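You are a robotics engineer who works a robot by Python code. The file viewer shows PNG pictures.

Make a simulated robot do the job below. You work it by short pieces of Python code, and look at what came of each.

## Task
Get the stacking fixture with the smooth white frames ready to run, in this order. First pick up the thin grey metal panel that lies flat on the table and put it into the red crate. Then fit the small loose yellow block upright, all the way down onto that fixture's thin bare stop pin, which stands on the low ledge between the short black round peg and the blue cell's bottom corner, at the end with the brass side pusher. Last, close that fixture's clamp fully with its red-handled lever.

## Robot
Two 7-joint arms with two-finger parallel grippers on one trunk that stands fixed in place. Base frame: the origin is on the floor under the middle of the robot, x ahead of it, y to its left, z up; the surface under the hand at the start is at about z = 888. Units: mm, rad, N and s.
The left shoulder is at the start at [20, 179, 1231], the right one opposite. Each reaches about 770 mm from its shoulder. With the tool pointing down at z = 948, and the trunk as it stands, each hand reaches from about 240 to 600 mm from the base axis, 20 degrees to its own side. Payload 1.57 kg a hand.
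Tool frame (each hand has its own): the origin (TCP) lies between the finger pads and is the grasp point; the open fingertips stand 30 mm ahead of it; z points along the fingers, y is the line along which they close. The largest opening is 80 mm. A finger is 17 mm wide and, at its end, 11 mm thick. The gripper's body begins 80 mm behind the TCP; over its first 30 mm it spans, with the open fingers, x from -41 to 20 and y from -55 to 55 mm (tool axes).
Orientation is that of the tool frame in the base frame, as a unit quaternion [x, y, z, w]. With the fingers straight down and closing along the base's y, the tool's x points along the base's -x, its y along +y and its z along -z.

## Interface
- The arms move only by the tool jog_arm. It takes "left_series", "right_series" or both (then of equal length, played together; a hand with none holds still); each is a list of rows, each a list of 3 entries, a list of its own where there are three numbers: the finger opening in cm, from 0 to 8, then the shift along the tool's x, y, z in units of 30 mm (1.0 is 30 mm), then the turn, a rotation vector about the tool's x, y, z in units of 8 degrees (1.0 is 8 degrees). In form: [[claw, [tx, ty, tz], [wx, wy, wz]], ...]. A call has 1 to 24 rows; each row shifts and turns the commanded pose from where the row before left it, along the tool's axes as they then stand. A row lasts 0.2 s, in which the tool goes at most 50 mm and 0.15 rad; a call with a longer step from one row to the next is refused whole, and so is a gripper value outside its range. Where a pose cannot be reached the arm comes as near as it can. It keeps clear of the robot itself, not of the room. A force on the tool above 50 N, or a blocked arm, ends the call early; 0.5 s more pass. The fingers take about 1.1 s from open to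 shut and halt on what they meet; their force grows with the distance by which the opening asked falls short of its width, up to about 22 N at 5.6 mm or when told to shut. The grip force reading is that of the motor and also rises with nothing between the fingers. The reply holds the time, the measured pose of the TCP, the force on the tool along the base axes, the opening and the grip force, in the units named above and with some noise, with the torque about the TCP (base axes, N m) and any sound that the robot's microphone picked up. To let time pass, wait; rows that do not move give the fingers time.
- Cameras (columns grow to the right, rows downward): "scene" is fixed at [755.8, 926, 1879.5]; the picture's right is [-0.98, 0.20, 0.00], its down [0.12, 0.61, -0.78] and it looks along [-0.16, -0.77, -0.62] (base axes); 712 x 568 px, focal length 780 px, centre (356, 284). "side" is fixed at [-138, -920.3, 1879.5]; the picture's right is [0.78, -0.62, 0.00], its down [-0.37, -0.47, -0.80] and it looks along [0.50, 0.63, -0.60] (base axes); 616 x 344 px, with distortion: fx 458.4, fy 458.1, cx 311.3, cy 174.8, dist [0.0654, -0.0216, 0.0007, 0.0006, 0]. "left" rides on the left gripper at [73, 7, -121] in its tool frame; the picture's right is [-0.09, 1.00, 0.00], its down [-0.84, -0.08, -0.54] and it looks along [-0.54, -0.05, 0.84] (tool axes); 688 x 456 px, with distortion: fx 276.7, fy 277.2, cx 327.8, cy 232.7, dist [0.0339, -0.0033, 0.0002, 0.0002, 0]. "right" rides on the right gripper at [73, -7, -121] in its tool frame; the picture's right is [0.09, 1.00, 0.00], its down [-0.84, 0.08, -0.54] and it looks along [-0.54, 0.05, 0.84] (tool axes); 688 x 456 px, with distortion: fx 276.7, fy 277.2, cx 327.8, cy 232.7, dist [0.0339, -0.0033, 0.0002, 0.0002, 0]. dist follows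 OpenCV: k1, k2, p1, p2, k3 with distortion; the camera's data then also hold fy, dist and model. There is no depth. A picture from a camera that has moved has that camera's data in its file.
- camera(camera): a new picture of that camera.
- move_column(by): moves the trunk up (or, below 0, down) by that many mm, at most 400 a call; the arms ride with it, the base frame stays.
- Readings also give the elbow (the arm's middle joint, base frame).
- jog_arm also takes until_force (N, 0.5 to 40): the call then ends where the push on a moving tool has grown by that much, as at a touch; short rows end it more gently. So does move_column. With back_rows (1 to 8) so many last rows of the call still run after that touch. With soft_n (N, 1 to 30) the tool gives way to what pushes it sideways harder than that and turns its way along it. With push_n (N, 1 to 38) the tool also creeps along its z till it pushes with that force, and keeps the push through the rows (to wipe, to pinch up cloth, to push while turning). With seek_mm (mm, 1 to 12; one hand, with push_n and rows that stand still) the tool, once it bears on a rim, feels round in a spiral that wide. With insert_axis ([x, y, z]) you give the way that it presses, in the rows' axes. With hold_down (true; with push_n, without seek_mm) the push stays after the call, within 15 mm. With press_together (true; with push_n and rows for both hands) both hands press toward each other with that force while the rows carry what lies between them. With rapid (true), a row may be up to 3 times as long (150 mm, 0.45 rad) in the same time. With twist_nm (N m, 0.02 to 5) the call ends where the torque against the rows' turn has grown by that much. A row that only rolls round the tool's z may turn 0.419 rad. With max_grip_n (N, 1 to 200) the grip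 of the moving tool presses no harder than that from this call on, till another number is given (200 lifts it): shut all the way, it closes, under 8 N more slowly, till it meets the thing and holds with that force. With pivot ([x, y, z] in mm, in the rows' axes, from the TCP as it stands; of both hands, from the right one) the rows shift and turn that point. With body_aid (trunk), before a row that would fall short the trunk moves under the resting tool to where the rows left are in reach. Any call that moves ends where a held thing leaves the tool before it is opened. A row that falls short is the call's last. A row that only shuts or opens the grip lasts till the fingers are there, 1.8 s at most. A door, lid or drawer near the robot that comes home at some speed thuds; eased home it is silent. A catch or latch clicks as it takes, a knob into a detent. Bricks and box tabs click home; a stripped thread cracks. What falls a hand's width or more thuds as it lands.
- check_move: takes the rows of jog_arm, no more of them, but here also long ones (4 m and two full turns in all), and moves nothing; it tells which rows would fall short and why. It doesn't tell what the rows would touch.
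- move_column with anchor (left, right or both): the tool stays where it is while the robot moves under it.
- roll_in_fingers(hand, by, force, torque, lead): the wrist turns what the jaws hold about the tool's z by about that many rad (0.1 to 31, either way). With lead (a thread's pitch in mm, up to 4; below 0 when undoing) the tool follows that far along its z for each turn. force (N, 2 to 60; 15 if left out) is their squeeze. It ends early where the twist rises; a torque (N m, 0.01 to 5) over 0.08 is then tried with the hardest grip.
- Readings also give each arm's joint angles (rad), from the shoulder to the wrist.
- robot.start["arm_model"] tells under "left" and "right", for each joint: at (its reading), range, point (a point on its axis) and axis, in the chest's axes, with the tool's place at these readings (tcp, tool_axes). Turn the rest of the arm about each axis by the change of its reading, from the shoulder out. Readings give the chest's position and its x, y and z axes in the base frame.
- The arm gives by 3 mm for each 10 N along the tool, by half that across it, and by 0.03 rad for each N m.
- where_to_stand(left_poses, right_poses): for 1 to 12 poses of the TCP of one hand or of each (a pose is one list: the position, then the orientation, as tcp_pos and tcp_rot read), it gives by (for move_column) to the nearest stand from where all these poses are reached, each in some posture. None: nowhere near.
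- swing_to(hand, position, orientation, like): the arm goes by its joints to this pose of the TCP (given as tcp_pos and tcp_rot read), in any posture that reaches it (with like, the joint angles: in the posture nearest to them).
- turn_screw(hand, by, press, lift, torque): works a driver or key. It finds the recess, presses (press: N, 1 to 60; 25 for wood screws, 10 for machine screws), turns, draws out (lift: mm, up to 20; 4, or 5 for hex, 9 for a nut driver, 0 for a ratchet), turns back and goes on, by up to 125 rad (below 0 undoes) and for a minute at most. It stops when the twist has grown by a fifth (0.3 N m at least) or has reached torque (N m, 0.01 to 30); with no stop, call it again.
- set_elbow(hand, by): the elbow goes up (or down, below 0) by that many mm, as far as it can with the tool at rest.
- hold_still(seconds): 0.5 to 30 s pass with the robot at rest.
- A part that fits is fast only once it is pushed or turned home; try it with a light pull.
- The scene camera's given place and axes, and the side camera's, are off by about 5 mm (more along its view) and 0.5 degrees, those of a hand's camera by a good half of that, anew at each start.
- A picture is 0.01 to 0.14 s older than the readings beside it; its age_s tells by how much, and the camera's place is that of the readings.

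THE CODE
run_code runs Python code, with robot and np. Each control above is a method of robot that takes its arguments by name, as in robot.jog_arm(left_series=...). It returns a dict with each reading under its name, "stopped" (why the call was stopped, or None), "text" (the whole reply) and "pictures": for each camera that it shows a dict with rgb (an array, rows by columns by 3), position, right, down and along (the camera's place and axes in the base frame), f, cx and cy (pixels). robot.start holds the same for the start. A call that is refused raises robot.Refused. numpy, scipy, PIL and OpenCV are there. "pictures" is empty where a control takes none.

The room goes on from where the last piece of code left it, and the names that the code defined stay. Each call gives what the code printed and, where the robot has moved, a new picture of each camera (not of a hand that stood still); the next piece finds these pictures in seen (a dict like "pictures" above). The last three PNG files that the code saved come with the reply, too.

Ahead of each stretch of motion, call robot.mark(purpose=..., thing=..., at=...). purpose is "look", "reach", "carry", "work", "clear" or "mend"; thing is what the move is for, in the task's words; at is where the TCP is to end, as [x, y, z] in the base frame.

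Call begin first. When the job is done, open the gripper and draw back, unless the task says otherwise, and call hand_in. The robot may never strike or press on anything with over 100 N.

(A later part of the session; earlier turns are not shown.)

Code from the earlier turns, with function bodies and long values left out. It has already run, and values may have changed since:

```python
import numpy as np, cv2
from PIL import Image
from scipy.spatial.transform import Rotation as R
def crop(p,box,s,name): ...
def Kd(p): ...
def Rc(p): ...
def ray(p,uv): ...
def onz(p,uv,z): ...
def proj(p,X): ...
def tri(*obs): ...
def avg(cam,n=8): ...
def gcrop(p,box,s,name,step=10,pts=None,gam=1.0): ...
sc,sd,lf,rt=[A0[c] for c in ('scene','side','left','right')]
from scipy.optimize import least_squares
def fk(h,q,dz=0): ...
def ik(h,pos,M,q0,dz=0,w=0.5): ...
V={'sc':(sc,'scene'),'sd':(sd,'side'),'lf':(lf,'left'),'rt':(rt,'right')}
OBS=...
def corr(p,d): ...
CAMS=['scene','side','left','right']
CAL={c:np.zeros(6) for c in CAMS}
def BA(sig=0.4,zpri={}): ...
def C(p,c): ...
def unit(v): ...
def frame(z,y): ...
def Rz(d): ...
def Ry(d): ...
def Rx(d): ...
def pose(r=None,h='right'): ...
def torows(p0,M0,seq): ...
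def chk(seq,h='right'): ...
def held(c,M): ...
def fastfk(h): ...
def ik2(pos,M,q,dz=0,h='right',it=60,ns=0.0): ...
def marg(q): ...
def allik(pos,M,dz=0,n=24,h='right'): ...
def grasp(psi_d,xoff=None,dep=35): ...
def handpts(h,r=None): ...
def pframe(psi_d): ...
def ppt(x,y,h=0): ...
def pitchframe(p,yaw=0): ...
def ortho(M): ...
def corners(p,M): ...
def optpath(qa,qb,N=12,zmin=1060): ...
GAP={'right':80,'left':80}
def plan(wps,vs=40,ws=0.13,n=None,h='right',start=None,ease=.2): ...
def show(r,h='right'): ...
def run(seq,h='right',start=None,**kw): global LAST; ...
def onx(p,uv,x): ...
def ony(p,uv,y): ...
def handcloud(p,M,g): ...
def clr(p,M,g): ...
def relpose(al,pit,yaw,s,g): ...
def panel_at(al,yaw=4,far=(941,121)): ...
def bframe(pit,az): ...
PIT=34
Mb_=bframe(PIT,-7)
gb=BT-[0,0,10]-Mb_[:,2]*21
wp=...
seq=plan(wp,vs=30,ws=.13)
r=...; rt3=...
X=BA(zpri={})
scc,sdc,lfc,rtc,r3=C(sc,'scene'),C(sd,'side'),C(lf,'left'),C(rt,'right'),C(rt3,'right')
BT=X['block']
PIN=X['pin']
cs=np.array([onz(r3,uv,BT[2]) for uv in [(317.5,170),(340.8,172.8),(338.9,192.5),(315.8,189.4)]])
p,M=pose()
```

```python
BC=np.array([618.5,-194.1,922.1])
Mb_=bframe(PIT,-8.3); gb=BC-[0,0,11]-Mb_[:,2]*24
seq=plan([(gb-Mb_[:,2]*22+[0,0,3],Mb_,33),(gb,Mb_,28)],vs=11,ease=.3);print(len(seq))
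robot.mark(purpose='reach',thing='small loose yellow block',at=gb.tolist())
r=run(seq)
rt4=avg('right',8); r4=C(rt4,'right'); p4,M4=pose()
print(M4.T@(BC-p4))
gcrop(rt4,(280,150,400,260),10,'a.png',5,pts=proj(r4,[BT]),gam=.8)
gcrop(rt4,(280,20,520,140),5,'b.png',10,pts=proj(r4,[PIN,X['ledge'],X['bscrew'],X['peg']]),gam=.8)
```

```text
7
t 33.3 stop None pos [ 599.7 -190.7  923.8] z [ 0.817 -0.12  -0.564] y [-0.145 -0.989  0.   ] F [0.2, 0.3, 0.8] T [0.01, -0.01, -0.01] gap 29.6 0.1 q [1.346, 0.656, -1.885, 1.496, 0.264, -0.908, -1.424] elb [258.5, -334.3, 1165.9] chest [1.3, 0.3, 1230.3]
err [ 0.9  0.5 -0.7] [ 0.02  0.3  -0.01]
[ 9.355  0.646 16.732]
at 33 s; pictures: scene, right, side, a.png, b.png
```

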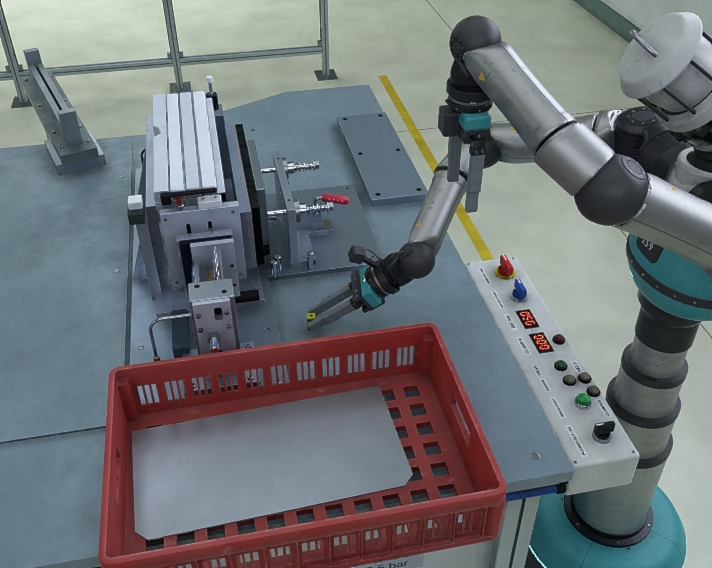

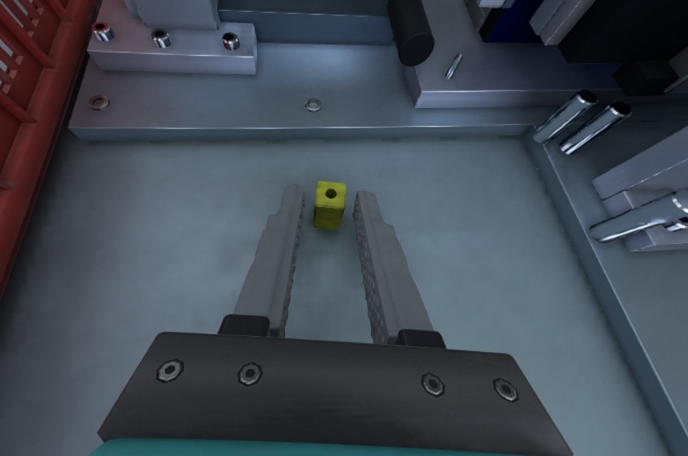

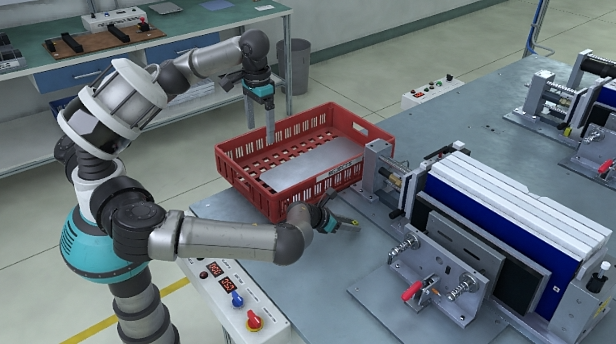

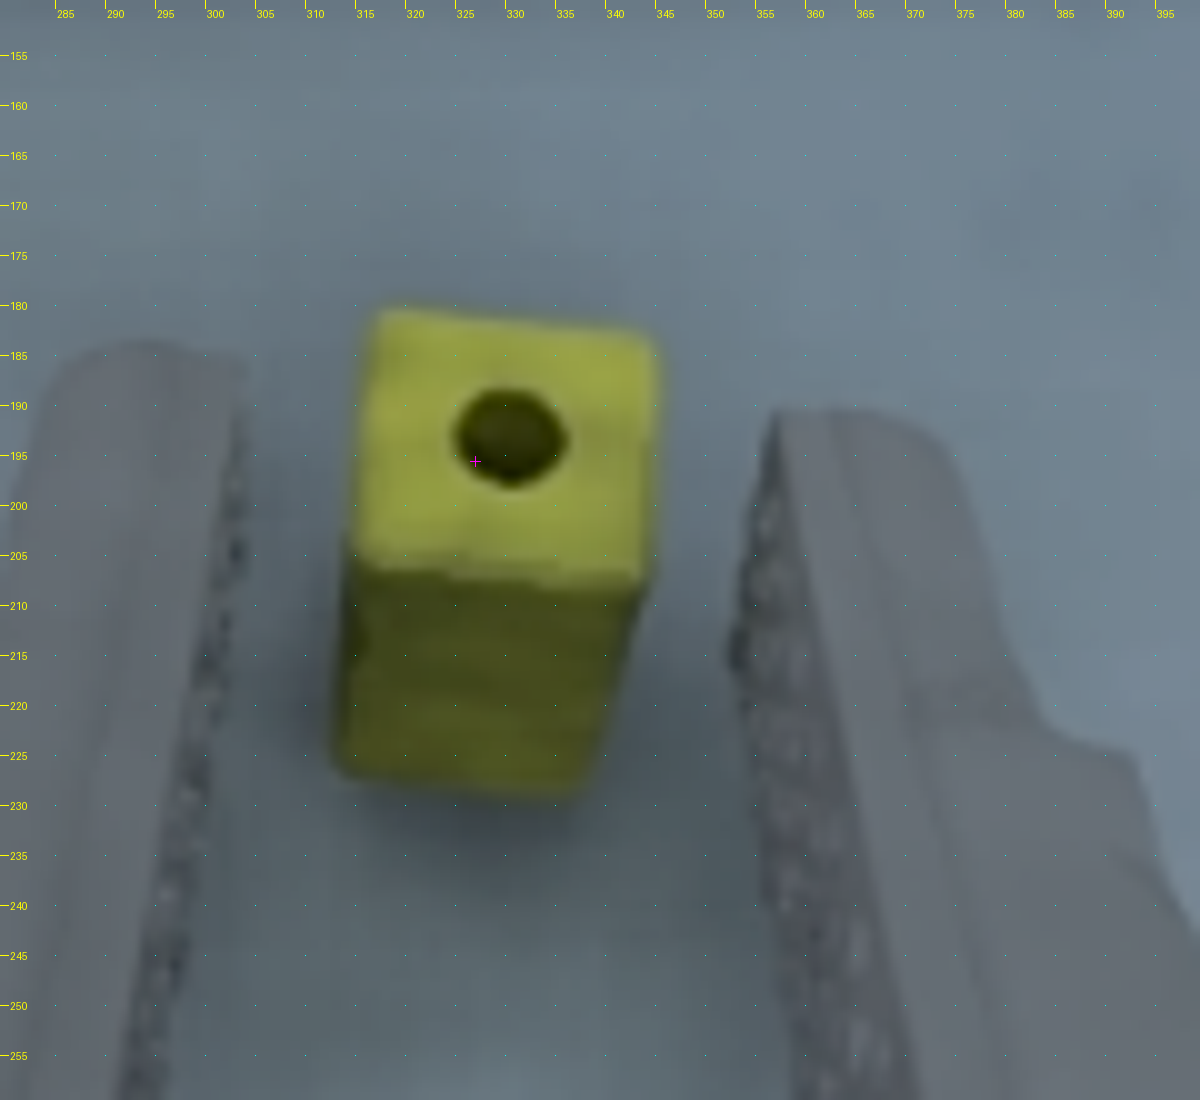

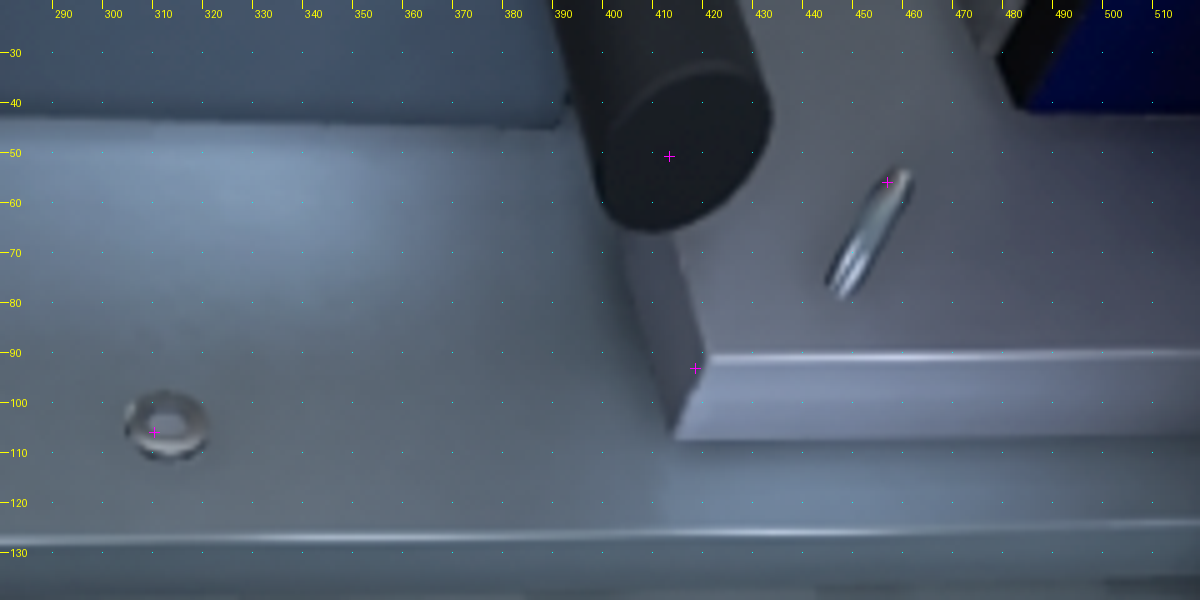

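```python
r=robot.jog_arm(right_series=[[0,[0,0,0],[0,0,0]]]);LAST=r;show(r);GAP['right']=0
rt5=avg('right',8); p5,M5=pose()
BOT_T=M5.T@(np.array([BC[0],BC[1],892.6])-p5); BOT_T[1]=0.6; BOT_T+=M5.T@[1.2,0,0]; print(BOT_T)
Mp_=Rz(4.3)@M5
ph=np.array([714,-289.2,934.4+11])-Mp_@BOT_T
seq=plan([(p5+[8,-8,35],M5,0),(ph+[-32,10,3],Mp_,0),(ph,Mp_,0)],vs=16,ease=.25);print(len(seq))
for p,M,g in seq: print((p+M@BOT_T).round())
r=chk(seq+[(ph-[0,0,30],Mp_,0)])
if 'every row' in r['text'] and 12<LAST['right_finger_gap']<19:
    robot.mark(purpose='carry',thing='small loose yellow block',at=(ph-[0,0,28]).tolist())
    r=run(seq)
    rt6=avg('right',10); r6=C(rt6,'right'); sc6=avg('scene',10); sd6=avg('side',10)
    gcrop(rt6,(250,150,410,290),8,'a.png',10,pts=proj(r6,[PIN,[714,-289.2,917.5],X['ledge'],X['peg']]),gam=.7)
    gcrop(sc6,(225,235,305,315),12,'b.png',5,gam=.7)
    gcrop(rt5,(280,150,400,260),10,'c.png',5,gam=.8)
```

```text
t 34.1 stop None pos [ 599.9 -189.6  926. ] z [ 0.817 -0.12  -0.564] y [-0.145 -0.989  0.   ] F [-0.4, -1.3, 0.1] T [0.02, 0.01, -0.01] gap 16.6 21.5 q [1.347, 0.658, -1.885, 1.497, 0.267, -0.909, -1.426] elb [258.5, -334.3, 1165.9] chest [1.3, 0.3, 1230.3]
[-16.185   0.427  35.544]
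15
[ 620. -193.  895.]
[ 621. -194.  901.]
[ 623. -195.  911.]
[ 626. -199.  924.]
[ 633. -208.  933.]
[ 640. -221.  938.]
[ 647. -234.  941.]
[ 654. -246.  944.]
[ 662. -259.  946.]
[ 671. -271.  948.]
[ 683. -280.  948.]
[ 696. -285.  948.]
[ 706. -288.  947.]
[ 712. -289.  946.]
[ 714. -289.  945.]
every row is in reach
t 37.4 stop None pos [ 692.5 -289.3  978.2] z [ 0.826 -0.068 -0.559] y [-0.078 -0.997  0.006] F [-0.3, -0.1, 0.6] T [-0.03, 0.0, 0.01] gap 16.6 21.8 q [1.491, 0.597, -1.993, 0.934, 0.819, -0.382, -1.972] elb [276.5, -321.3, 1198.1] chest [1.3, 0.3, 1230.3]
err [-1.3 -2.  -0.6] [-0.35 -0.29 -0.46]
at 37 s; pictures: scene, right, side, a.png, b.png, c.png
```

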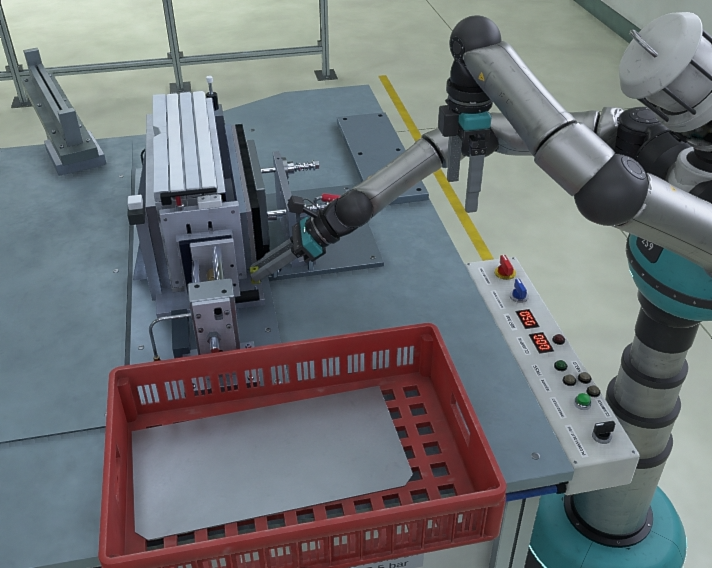

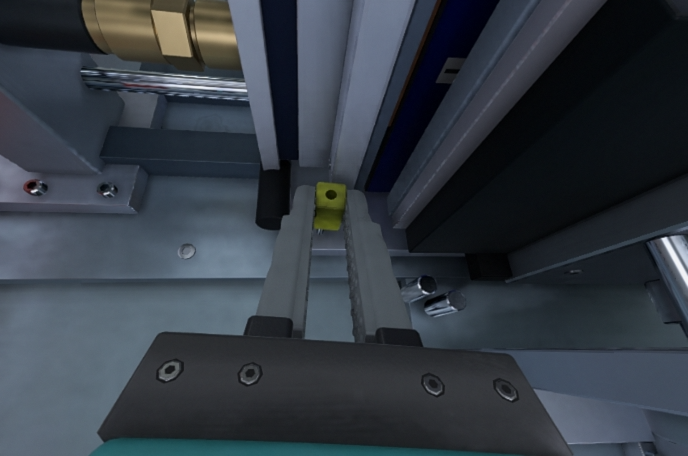

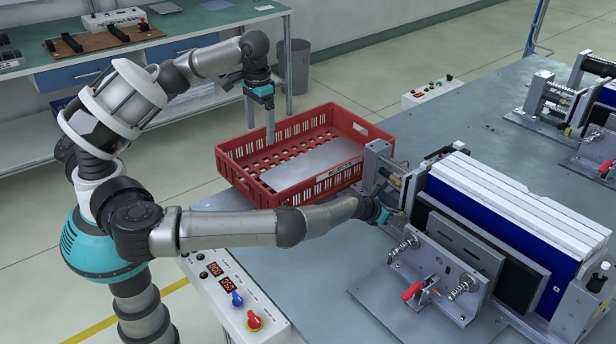

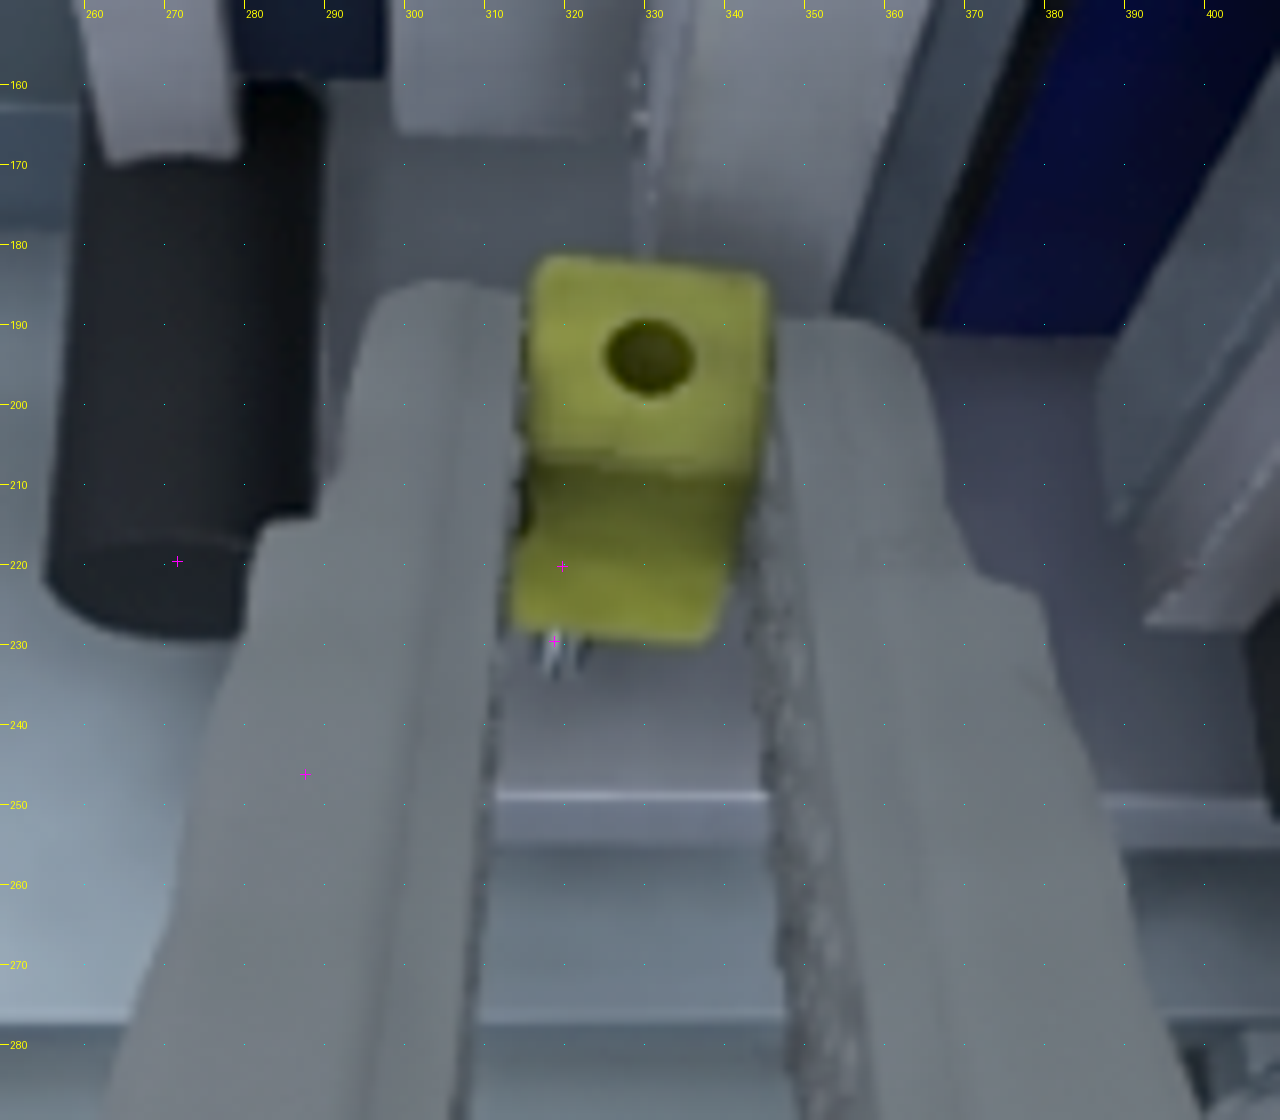

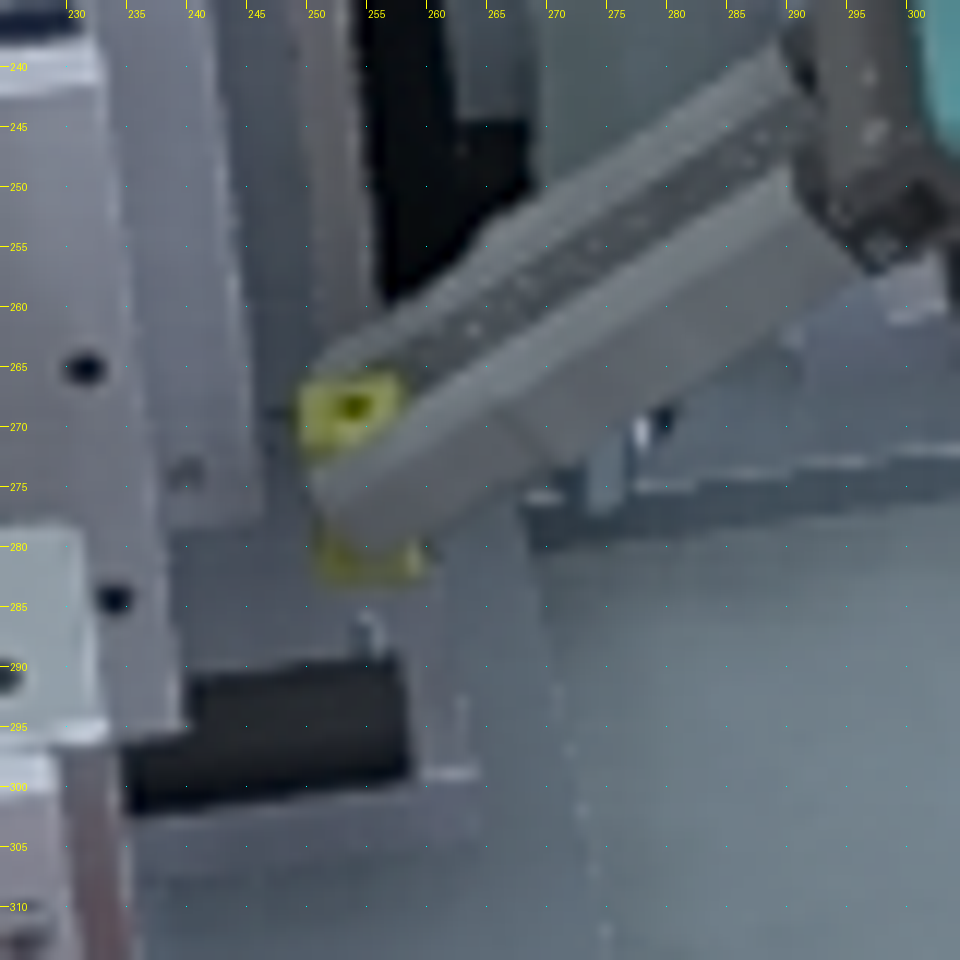

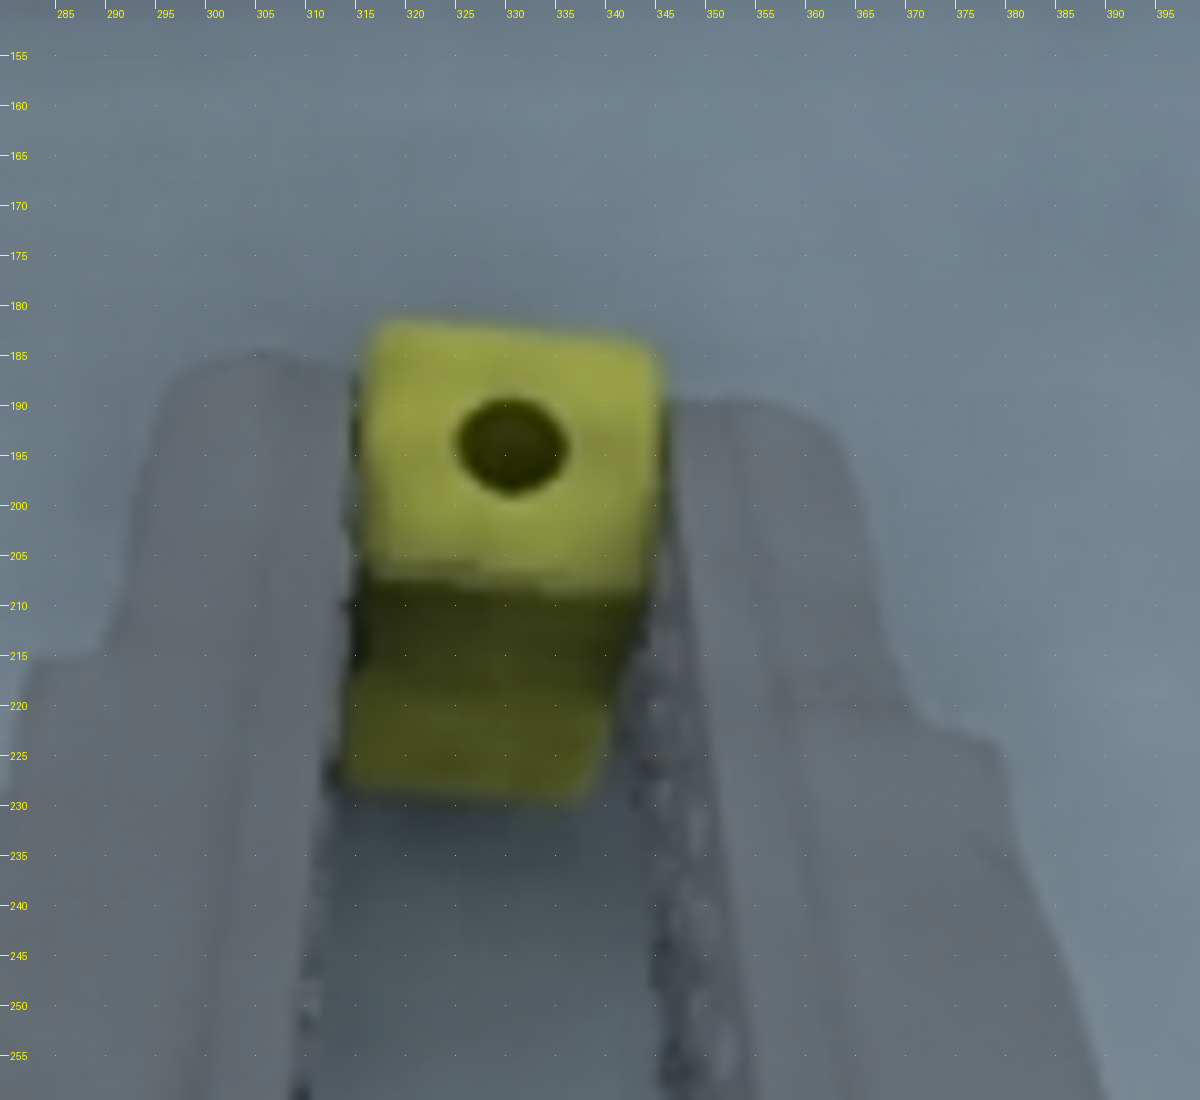

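```python
def sheet(items,name,half=14,s=10,cols=4,gam=.7):
    W=2*half*s; im=Image.new('RGB',(cols*W,((len(items)+cols-1)//cols)*W))
    for i,(p,uv) in enumerate(items):
        u,v=int(round(uv[0])),int(round(uv[1])); gcrop(p,(u-half,v-half,u+half,v+half),s,'/tmp/t.jpg',5,gam=gam); im.paste(Image.open('/tmp/t.jpg'),((i%cols)*W,(i//cols)*W))
    im.save(name)
sheet([(rt3,(252,58)),(rt3,(198,57)),(rt3,(534,111)),(rt3,(560,120)),(rt5,(231,40)),(rt5,(161,37)),(rt5,(587,97)),(rt5,(620,108)),(rt6,(107,189)),(rt6,(35,187)),(rt6,(426,284)),(rt6,(457,298)),(rt5,(313,104)),(rt6,(186,251)),(rt5,(453,66)),(rt6,(320,234))],'a.png',half=16,s=10)
sheet([(rt3,(462,62)),(rt5,(485,42)),(rt6,(367,190)),(rt5,(421,91)),(rt3,(502,68)),(rt6,(394,227)),(rt3,(518,83)),(rt6,(409,252)),(sd6,(403,212)),(sc6,(254,268)),(sc,(310,315))],'b.png',half=16,s=10)
```

```text
at 37 s; pictures: a.png, b.png
```

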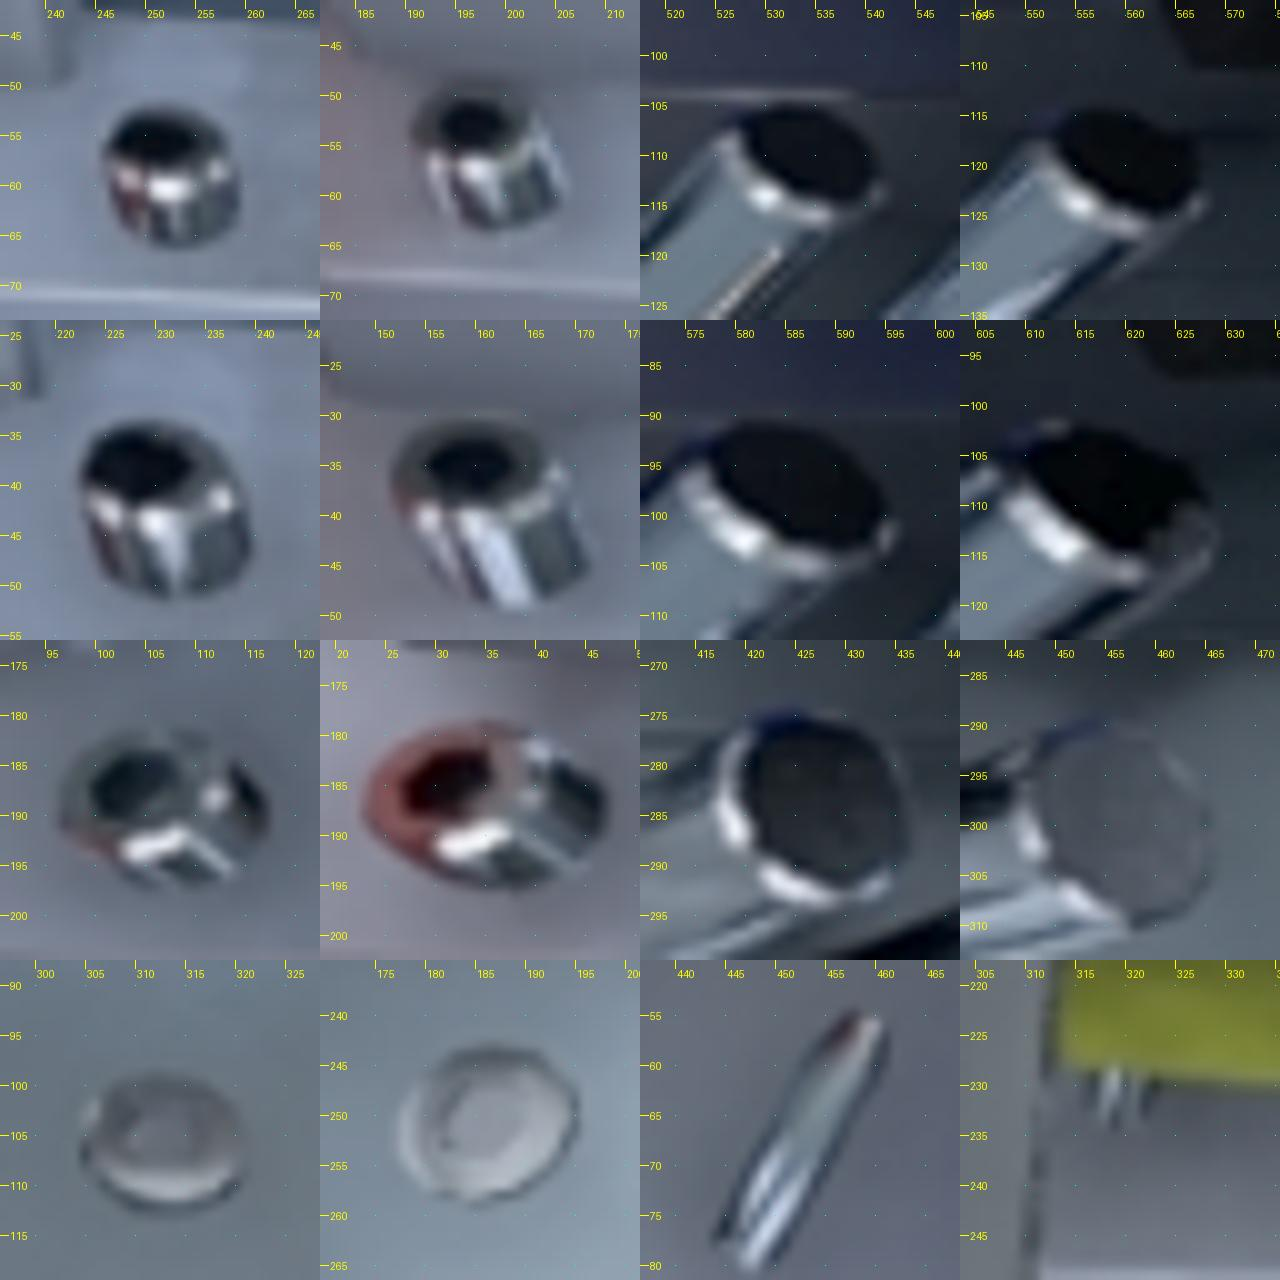

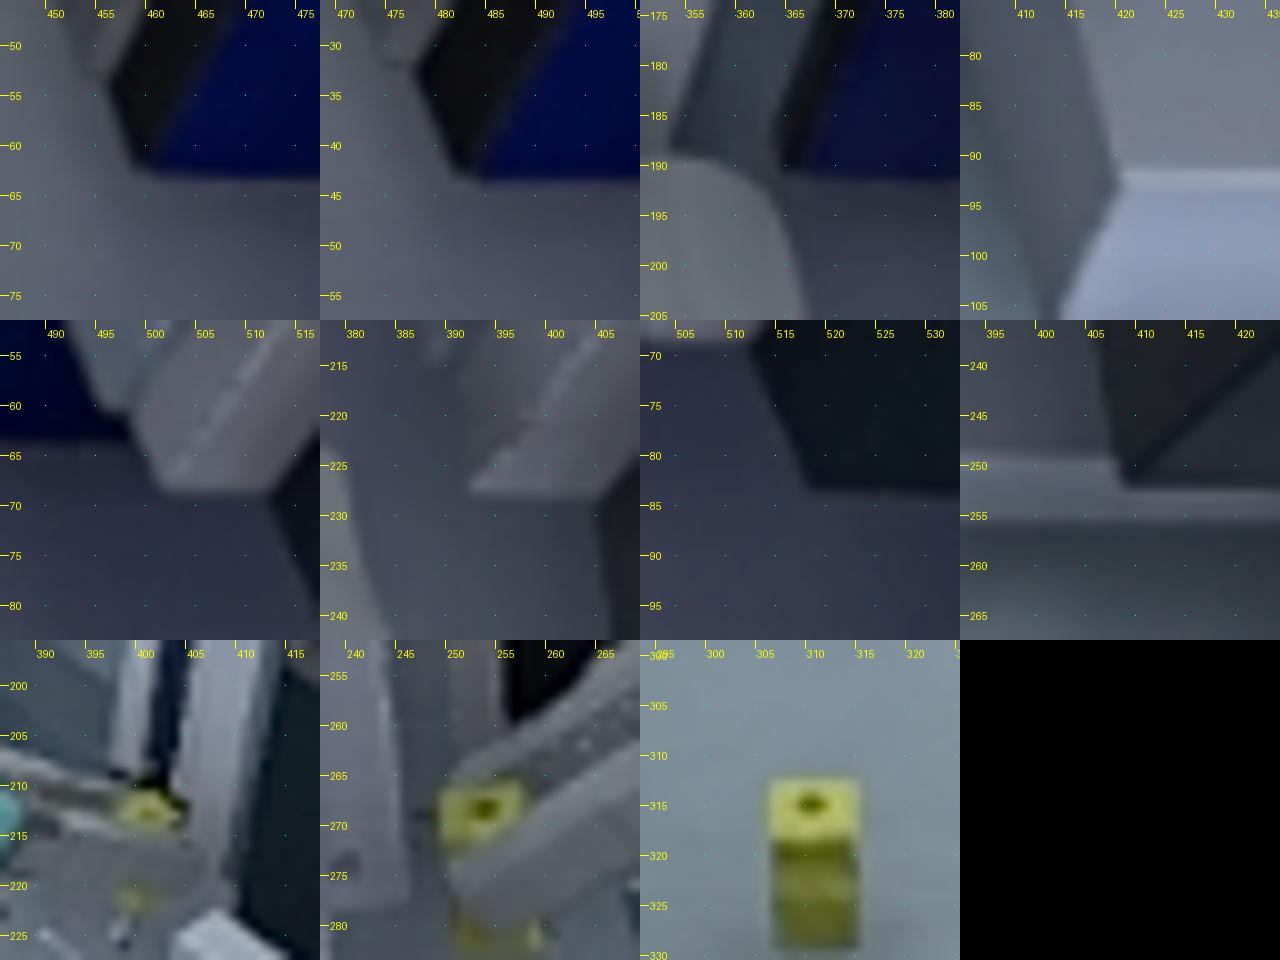

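```python
V['r5']=(rt5,'right');V['r6']=(rt6,'right')
def add(n,**k): OBS.setdefault(n,{}).update(k)
add('bolt1',r3=(251.1,55.5),r5=(228.9,38.0),r6=(103.7,187.2))
add('bolt2',r3=(196.6,52.9),r5=(159.6,34.9),r6=(31.1,184.8))
add('post1',r3=(533.8,110.2),r5=(586,97.3),r6=(427.3,283.4),sc=(273.4,261.2))
add('post2',r3=(559.8,119.8),r5=(619,108.7),r6=(456.5,299.8),sc=(276.7,255.8))
add('bscrew',r5=(312.7,105.2),r6=(186,250.6))
add('pin',r5=(458.6,55.6))
add('pinb',r3=(428,90.5),r5=(447.3,77.3),r6=(319.4,230.8))
add('cell',r3=(459.3,62.7),r5=(482.5,43.2),r6=(365.3,191.2))
add('ledge',r5=(420.3,92.3))
add('pl1',r3=(501.4,68.6),r6=(392.2,227.7))
add('pl2',r3=(518.2,83.4),r6=(408.6,252.4))
add('block',r5=(330.7,194.1))
def BA2(free,sig=0.35,extra=None,showp=()):
    names=list(OBS); X0=np.array([tri(*[(C(*V[v]),uv) for v,uv in OBS[n].items()])[0] for n in names]); nf=24+6*len(free)
    def cams(x):
        D={c:x[6*i:6*i+6] for i,c in enumerate(CAMS)}
        return D,{v:corr(p,D[c]+(x[24+6*free.index(v):30+6*free.index(v)] if v in free else 0)) for v,(p,c) in V.items()}
    def f(x):
        D,cm=cams(x); X=x[nf:].reshape(-1,3); r=[]
        for v in V:
            idx=[i for i,n in enumerate(names) if v in OBS[n]]
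            if idx: r.append(((proj(cm[v],X[idx])-np.array([OBS[names[i]][v] for i in idx]))/sig).ravel())
        for c in CAMS: r.append(D[c]/((1 if c in('scene','side') else .55)*np.array([4,4,7,.007,.007,.007])))
        r.append(x[24:nf]/np.tile([1,1,1,.003,.003,.003],len(free)))
        if extra: r.append(extra(cm,dict(zip(names,X))))
        return np.concatenate(r)
    s=least_squares(f,np.r_[np.concatenate([CAL[c] for c in CAMS]),np.zeros(nf-24),X0.ravel()],x_scale=np.r_[np.tile([1,1,1,.002,.002,.002],nf//6),np.ones(X0.size)],loss='soft_l1',f_scale=2)
    D,cm=cams(s.x); CAL.update(D); X=dict(zip(names,s.x[nf:].reshape(-1,3)))
    print(s.cost,s.x[:nf].reshape(-1,6)*[1,1,1,57.3,57.3,57.3])
    for n in showp: print(n,X[n].round(2),{v:(proj(cm[v],X[n])-uv).round(1).tolist() for v,uv in OBS[n].items()})
    return X,cm
add('held',r6=(330.7,194.1),sc=(254,268.3),sd=(401.3,212.7))
incam=lambda c,P:(P-c['position'])@Rc(c)
def ex(cm,X): return np.r_[(incam(cm['r5'],X['block'])-incam(cm['r6'],X['held']))/.2,(X['pin']-X['pinb'])[:2]/.1,(X['pinb'][2]-X['ledge'][2]-.3)/.3]
X,cm=BA2(['rt','lf','r3','r5','r6'],extra=ex,showp=['block','held','pin','pinb','ledge','peg','bolt1','bolt2','post1','post2','bscrew','cell','pl1','pl2','h1','h2'])
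up=Rc(cm['r6'])@Rc(cm['r5']).T@[0,0,1];print('up',up)
az=np.radians(-8.4);fr=X['block']-8.3*np.array([np.cos(az),np.sin(az),0])
print('bottom edge',onx(cm['r5'],(325.3,229),fr[0]))
bot=X['held']-up*29.5;print('bottom',bot,'offset to pin',X['pin']-bot)
```

```text
28.44337608028067 [[-2.641 -2.032 -2.147  0.178  0.001  0.454]
 [ 3.087  1.144  1.078  0.1    0.135  0.032]
 [-0.178 -1.268  0.411  0.107 -0.064  0.107]
 [-0.296  0.669 -1.809  0.089  0.229 -0.2  ]
 [ 0.056  0.062  0.036  0.013  0.045 -0.143]
 [-0.037 -0.254  0.028  0.064 -0.039  0.064]
 [-0.023  0.327 -0.336  0.001  0.079  0.002]
 [ 0.209  0.21  -0.109 -0.015 -0.021 -0.01 ]
 [-0.306 -0.47   0.289  0.054  0.023  0.029]]
block [ 618.5  -194.04  922.64] {'sc': [0.0, -0.0], 'sd': [0.0, 0.2], 'rt': [0.0, -0.1], 'lf': [-0.2, 0.3], 'r3': [-0.0, 0.1], 'r5': [-0.0, -0.0]}
held [ 711.22 -291.68  975.94] {'r6': [-0.0, -0.0], 'sc': [0.1, -0.0], 'sd': [0.0, 0.1]}
pin [ 713.57 -289.1   934.42] {'sc': [-0.2, 0.1], 'sd': [0.3, -0.1], 'rt': [-0.1, -0.1], 'r3': [-0.0, 0.0], 'r5': [0.1, 0.0]}
pinb [ 713.58 -289.12  918.58] {'r3': [-0.3, -0.0], 'r5': [-0.1, -0.1], 'r6': [0.2, 0.2]}
ledge [ 699.68 -266.1   918.13] {'sc': [-0.1, -0.1], 'sd': [-0.1, -0.5], 'rt': [0.5, -0.3], 'r3': [-0.0, -0.0], 'r5': [0.1, 0.0]}
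peg [ 710.74 -256.41  939.64] {'sc': [-0.2, -0.2], 'sd': [-0.2, 0.5], 'rt': [0.1, -0.4], 'r3': [-0.1, -0.1]}
bolt1 [ 743.88 -135.6   923.06] {'r3': [0.1, 0.2], 'r5': [0.1, 0.0], 'r6': [-0.2, -0.2]}
bolt2 [743.53 -91.28 923.52] {'r3': [0.0, -0.2], 'r5': [-0.2, 0.0], 'r6': [0.1, 0.1]}
post1 [ 669.07 -355.79  939.21] {'r3': [0.2, -0.2], 'r5': [-0.3, -0.1], 'r6': [0.1, 0.3], 'sc': [-0.3, 0.3]}
post2 [ 659.04 -372.63  939.33] {'r3': [-0.1, 0.0], 'r5': [0.1, 0.0], 'r6': [0.0, -0.1], 'sc': [0.3, 0.2]}
bscrew [ 702.64 -190.98  904.93] {'sc': [0.2, -0.1], 'sd': [0.0, -0.1], 'rt': [-0.1, 0.5], 'lf': [-0.1, 0.0], 'r3': [-0.3, 0.1], 'r5': [0.1, 0.1], 'r6': [0.0, -0.1]}
cell [ 748.44 -326.4   919.63] {'r3': [0.1, 0.1], 'r5': [0.1, 0.0], 'r6': [-0.1, -0.1]}
pl1 [ 704.34 -334.99  946.67] {'r3': [-0.1, -0.1], 'r6': [0.1, 0.0]}
pl2 [ 687.3  -343.15  947.2 ] {'r3': [0.3, 0.2], 'r6': [-0.2, -0.2]}
h1 [ 623.33 -413.   1045.71] {'sc': [-0.0, -0.1], 'sd': [-0.1, 0.1], 'lf': [0.1, 0.0]}
h2 [ 623.04 -587.56 1045.53] {'sc': [0.1, -0.1], 'sd': [-0.1, 0.2], 'lf': [0.1, 0.2]}
up [-0.006  0.006  1.   ]
bottom edge [ 610.293 -192.555  892.962]
bottom [ 711.396 -291.856  946.437] offset to pin [  2.177   2.752 -12.02 ]
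at 37 s; pictures: none, as the robot has not moved
```

```python
def meanpose(n=12,h='right'):
    ps=[robot.camera(camera=h) for i in range(n)]
    if h+'_tcp_pos' not in ps[0]: return pose(h=h)
    return np.mean([pose(a,h)[0] for a in ps],0),R.from_matrix([pose(a,h)[1] for a in ps]).mean().as_matrix()
p,M=meanpose();print(p,pose()[0])
dR=R.from_rotvec([.005,.005,0]).as_matrix()
b=p+M@BOT_T; M2=dR@M; p2=b+[2.2,2.75,-9.5]-M2@BOT_T
seq=plan([(p2,M2,0)],n=4,start=(p,M),ease=.3)
robot.mark(purpose='carry',thing='small loose yellow block',at=(p2-[0,0,18.5]).tolist())
r=run(seq,start=(p,M))
rt7=avg('right',10); sc7=avg('scene',10); sd7=avg('side',10); r7=C(rt7,'right')
nm=['bolt1','bolt2','post1','post2','bscrew','pinb','cell','pl1','pl2']
uv=proj(r7,[X[n] for n in nm]);print(dict(zip(nm,uv.round(1).tolist())))
sheet([(rt7,a) for a in uv]+[(rt7,(330,194)),(sc7,(254,274)),(sd7,(401,214))],'a.png',half=16,s=10)
```

```text
[ 692.5 -289.3  978.2] [ 692.5 -289.3  978.2]
t 38.7 stop None pos [ 696.1 -285.9  969.1] z [ 0.821 -0.069 -0.566] y [-0.08  -0.997  0.006] F [0.1, 0.2, 0.0] T [0.02, 0.0, -0.02] gap 16.6 22.7 q [1.471, 0.564, -2.002, 0.88, 0.857, -0.361, -1.997] elb [277.9, -313.2, 1189.0] chest [1.2, 0.2, 1230.3]
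err [1.2 0.8 0.3] [-0.21  0.22 -0.1 ]
{'bolt1': [96.3, 183.3], 'bolt2': [19.6, 181.1], 'post1': [440.3, 286.4], 'post2': [471.6, 303.5], 'bscrew': [183.8, 250.4], 'pinb': [324.5, 229.9], 'cell': [372.3, 187.8], 'pl1': [402.5, 226.6], 'pl2': [420.1, 252.8]}
at 39 s; pictures: scene, right, side, a.png
```

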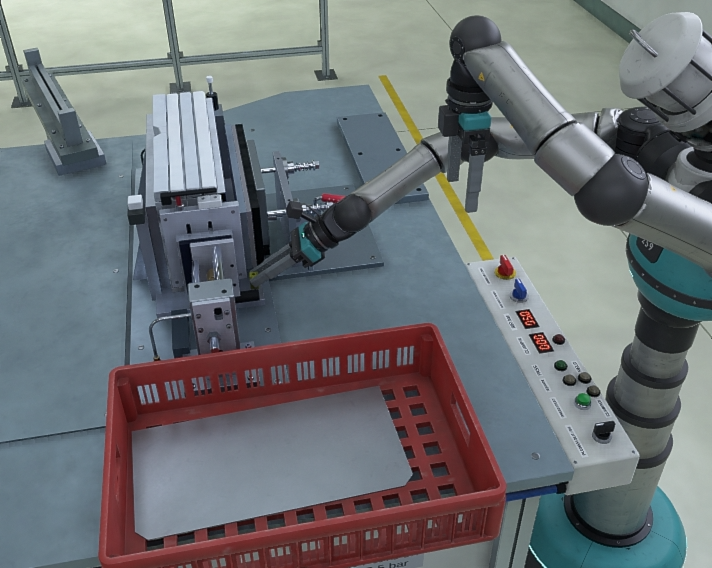

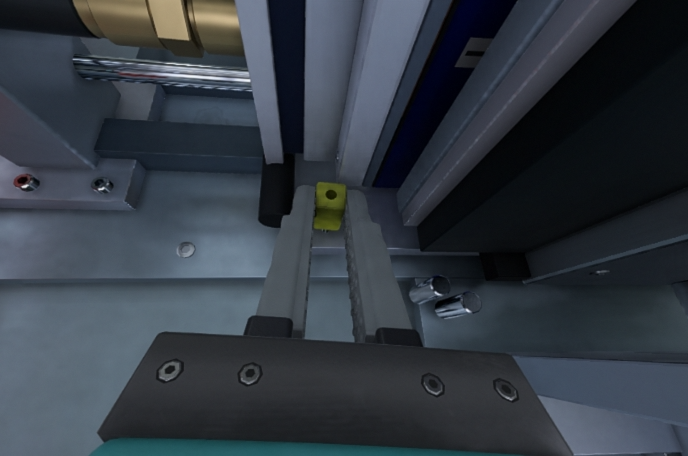

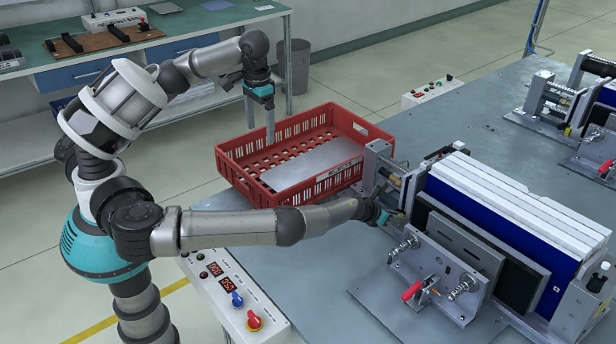

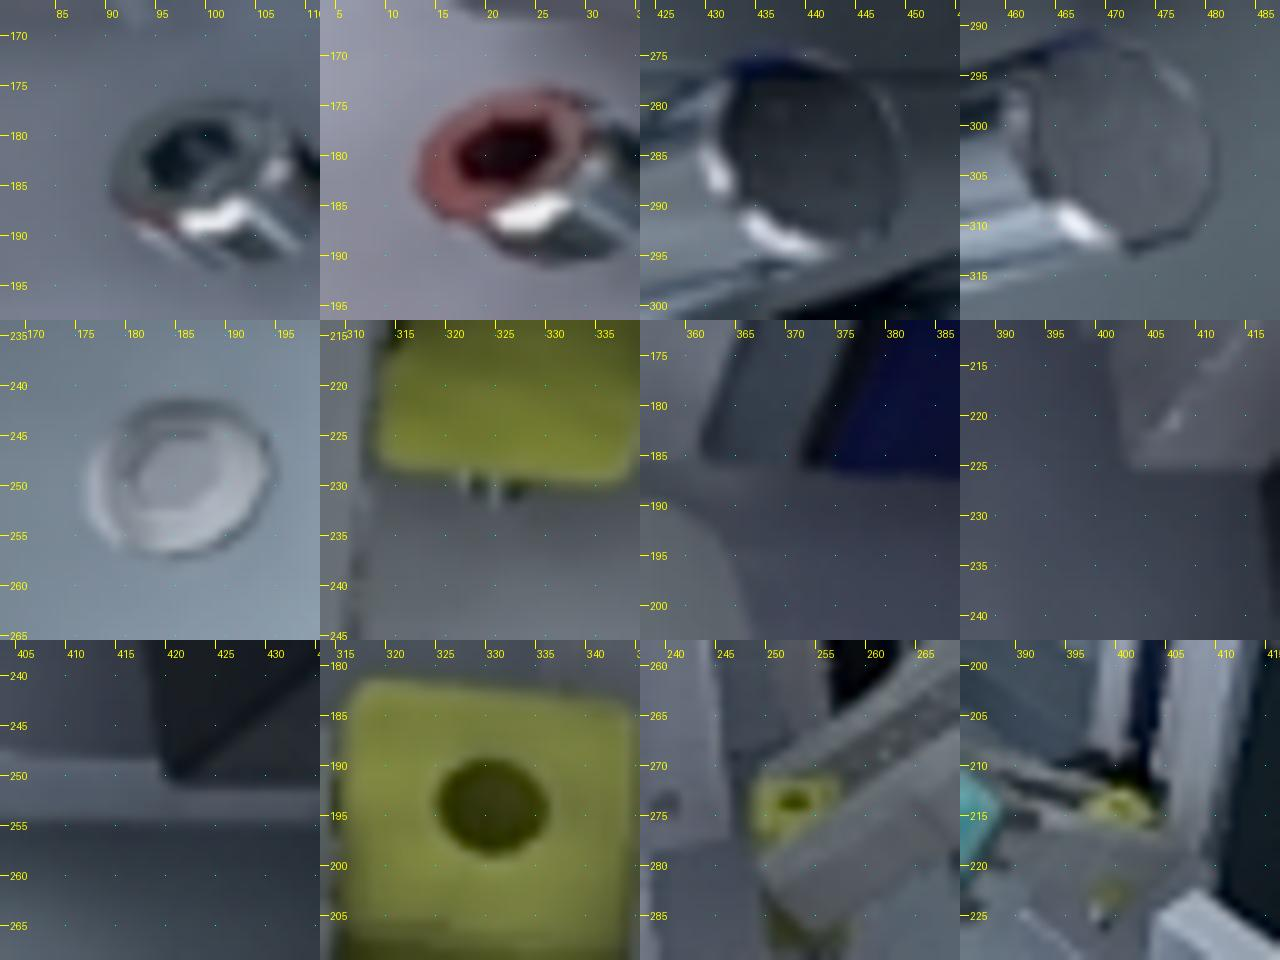

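```python
def pnp(p,obs):
    nm=list(obs);Xs=np.array([X[n] for n in nm]);U=np.array([obs[n] for n in nm])
    f=lambda d:np.r_[((proj(corr(p,CAL['right']+d),Xs)-U)/.3).ravel(),d/np.array([1.2,1.2,1.2,.004,.004,.004])]
    s=least_squares(f,np.zeros(6),x_scale=[1,1,1,.002,.002,.002]);print((s.fun[:-6]*.3).round(1),s.x*[1,1,1,57,57,57]);return corr(p,CAL['right']+s.x)
HC=incam(cm['r6'],X['held']);UC=Rc(cm['r5']).T@[0,0,1]
c7=pnp(rt7,dict(bolt1=(98.4,182.1),bolt2=(22,179.6),post1=(440,284.3),post2=(471.2,301.6),bscrew=(185.3,248.8),pinb=(325,228.4),cell=(372.3,186.6),pl1=(403.2,225.3),pl2=(420,250.9)))
top=c7['position']+Rc(c7)@HC;up=Rc(c7)@UC;bot=top-29.6*up
print(top,up,bot,X['pin']-bot,proj(cm['sc'],top),proj(cm['sd'],top))
```

```text
[-0.2 -0.1  0.1  0.1  0.1  0.1  0.  -0.2 -0.  -0.   0.1  0.1  0.3  0.1
 -0.5 -0.2  0.1  0.2] [-0.467  0.653 -1.136 -0.105  0.013 -0.032]
[ 714.    -288.545  965.913] [0.004 0.003 1.   ] [ 713.888 -288.639  936.313] [-0.315 -0.465 -1.896] [253.232 273.559] [400.764 214.365]
at 39 s; pictures: none, as the robot has not moved
```

```python
p,M=pose()
seq=[(p+[-.45,-.45,-z],M,0) for z in (1,2.5,4,6,8.5,11,13.5,15.5,17,18,19,20,21)]
robot.mark(purpose='work',thing='small loose yellow block onto the stop pin',at=(p-[0,0,18]).tolist())
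r=run(seq,until_force=6);print(r['text'][:200]);print(pose()[0]-p)
rt8=avg('right',10); sc8=avg('scene',10); sd8=avg('side',10); r8=C(rt8,'right')
nm=['bolt1','post1','post2','bscrew','cell','pl1','pl2']
uv=proj(r8,[X[n] for n in nm]);print(dict(zip(nm,uv.round(1).tolist())))
sheet([(rt8,a) for a in uv]+[(rt8,(330,194)),(rt8,(325,230)),(sc8,(254,284)),(sd8,(400,219))],'a.png',half=16,s=10)
gcrop(rt8,(250,150,410,290),7,'b.png',10,gam=.7)
```

```text
t 42.1 stop stopped in row 13 (right hand): the force on the tool changed by as much as was asked; the commanded pose now lies on the row's line, as far along as the tool got pos [ 693.8 -286.2  952.8] z [ 0.825 -0.066 -0.561] y [-0.08  -0.997  0.001] F [-0.7, -0.3, 0.9] T [0.02, -0.01, -0.03] gap 16.6 21.9 q [1.421, 0.548, -1.977, 0.84, 0.789, -0.335, -1.95] elb [276.8, -310.5, 1179.5] chest [1.2, 0.4, 1230.2]
err [-1.9  0.1  4.7] [ 0.24 -0.37  0.01]
t: 42.1
left_tcp_pos: [397.4, -43.8, 1276.7]
left_tcp_rot: [-0.001, 1.0, 0.0, -0.001]
left_contact_force: [-0.1, 0.3, 0.9]
left_wrist_torque: [-0.02, 0.02, 0.03]
left_finger_gap: 79.9
left_gripper_for
[ -2.3  -0.3 -16.3]
{'bolt1': [83.3, 168.5], 'post1': [455.5, 277.5], 'post2': [490.2, 296.0], 'bscrew': [177.6, 240.9], 'cell': [379.0, 174.8], 'pl1': [413.7, 212.9], 'pl2': [433.3, 240.8]}
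at 42 s; pictures: scene, right, side, a.png, b.png
```

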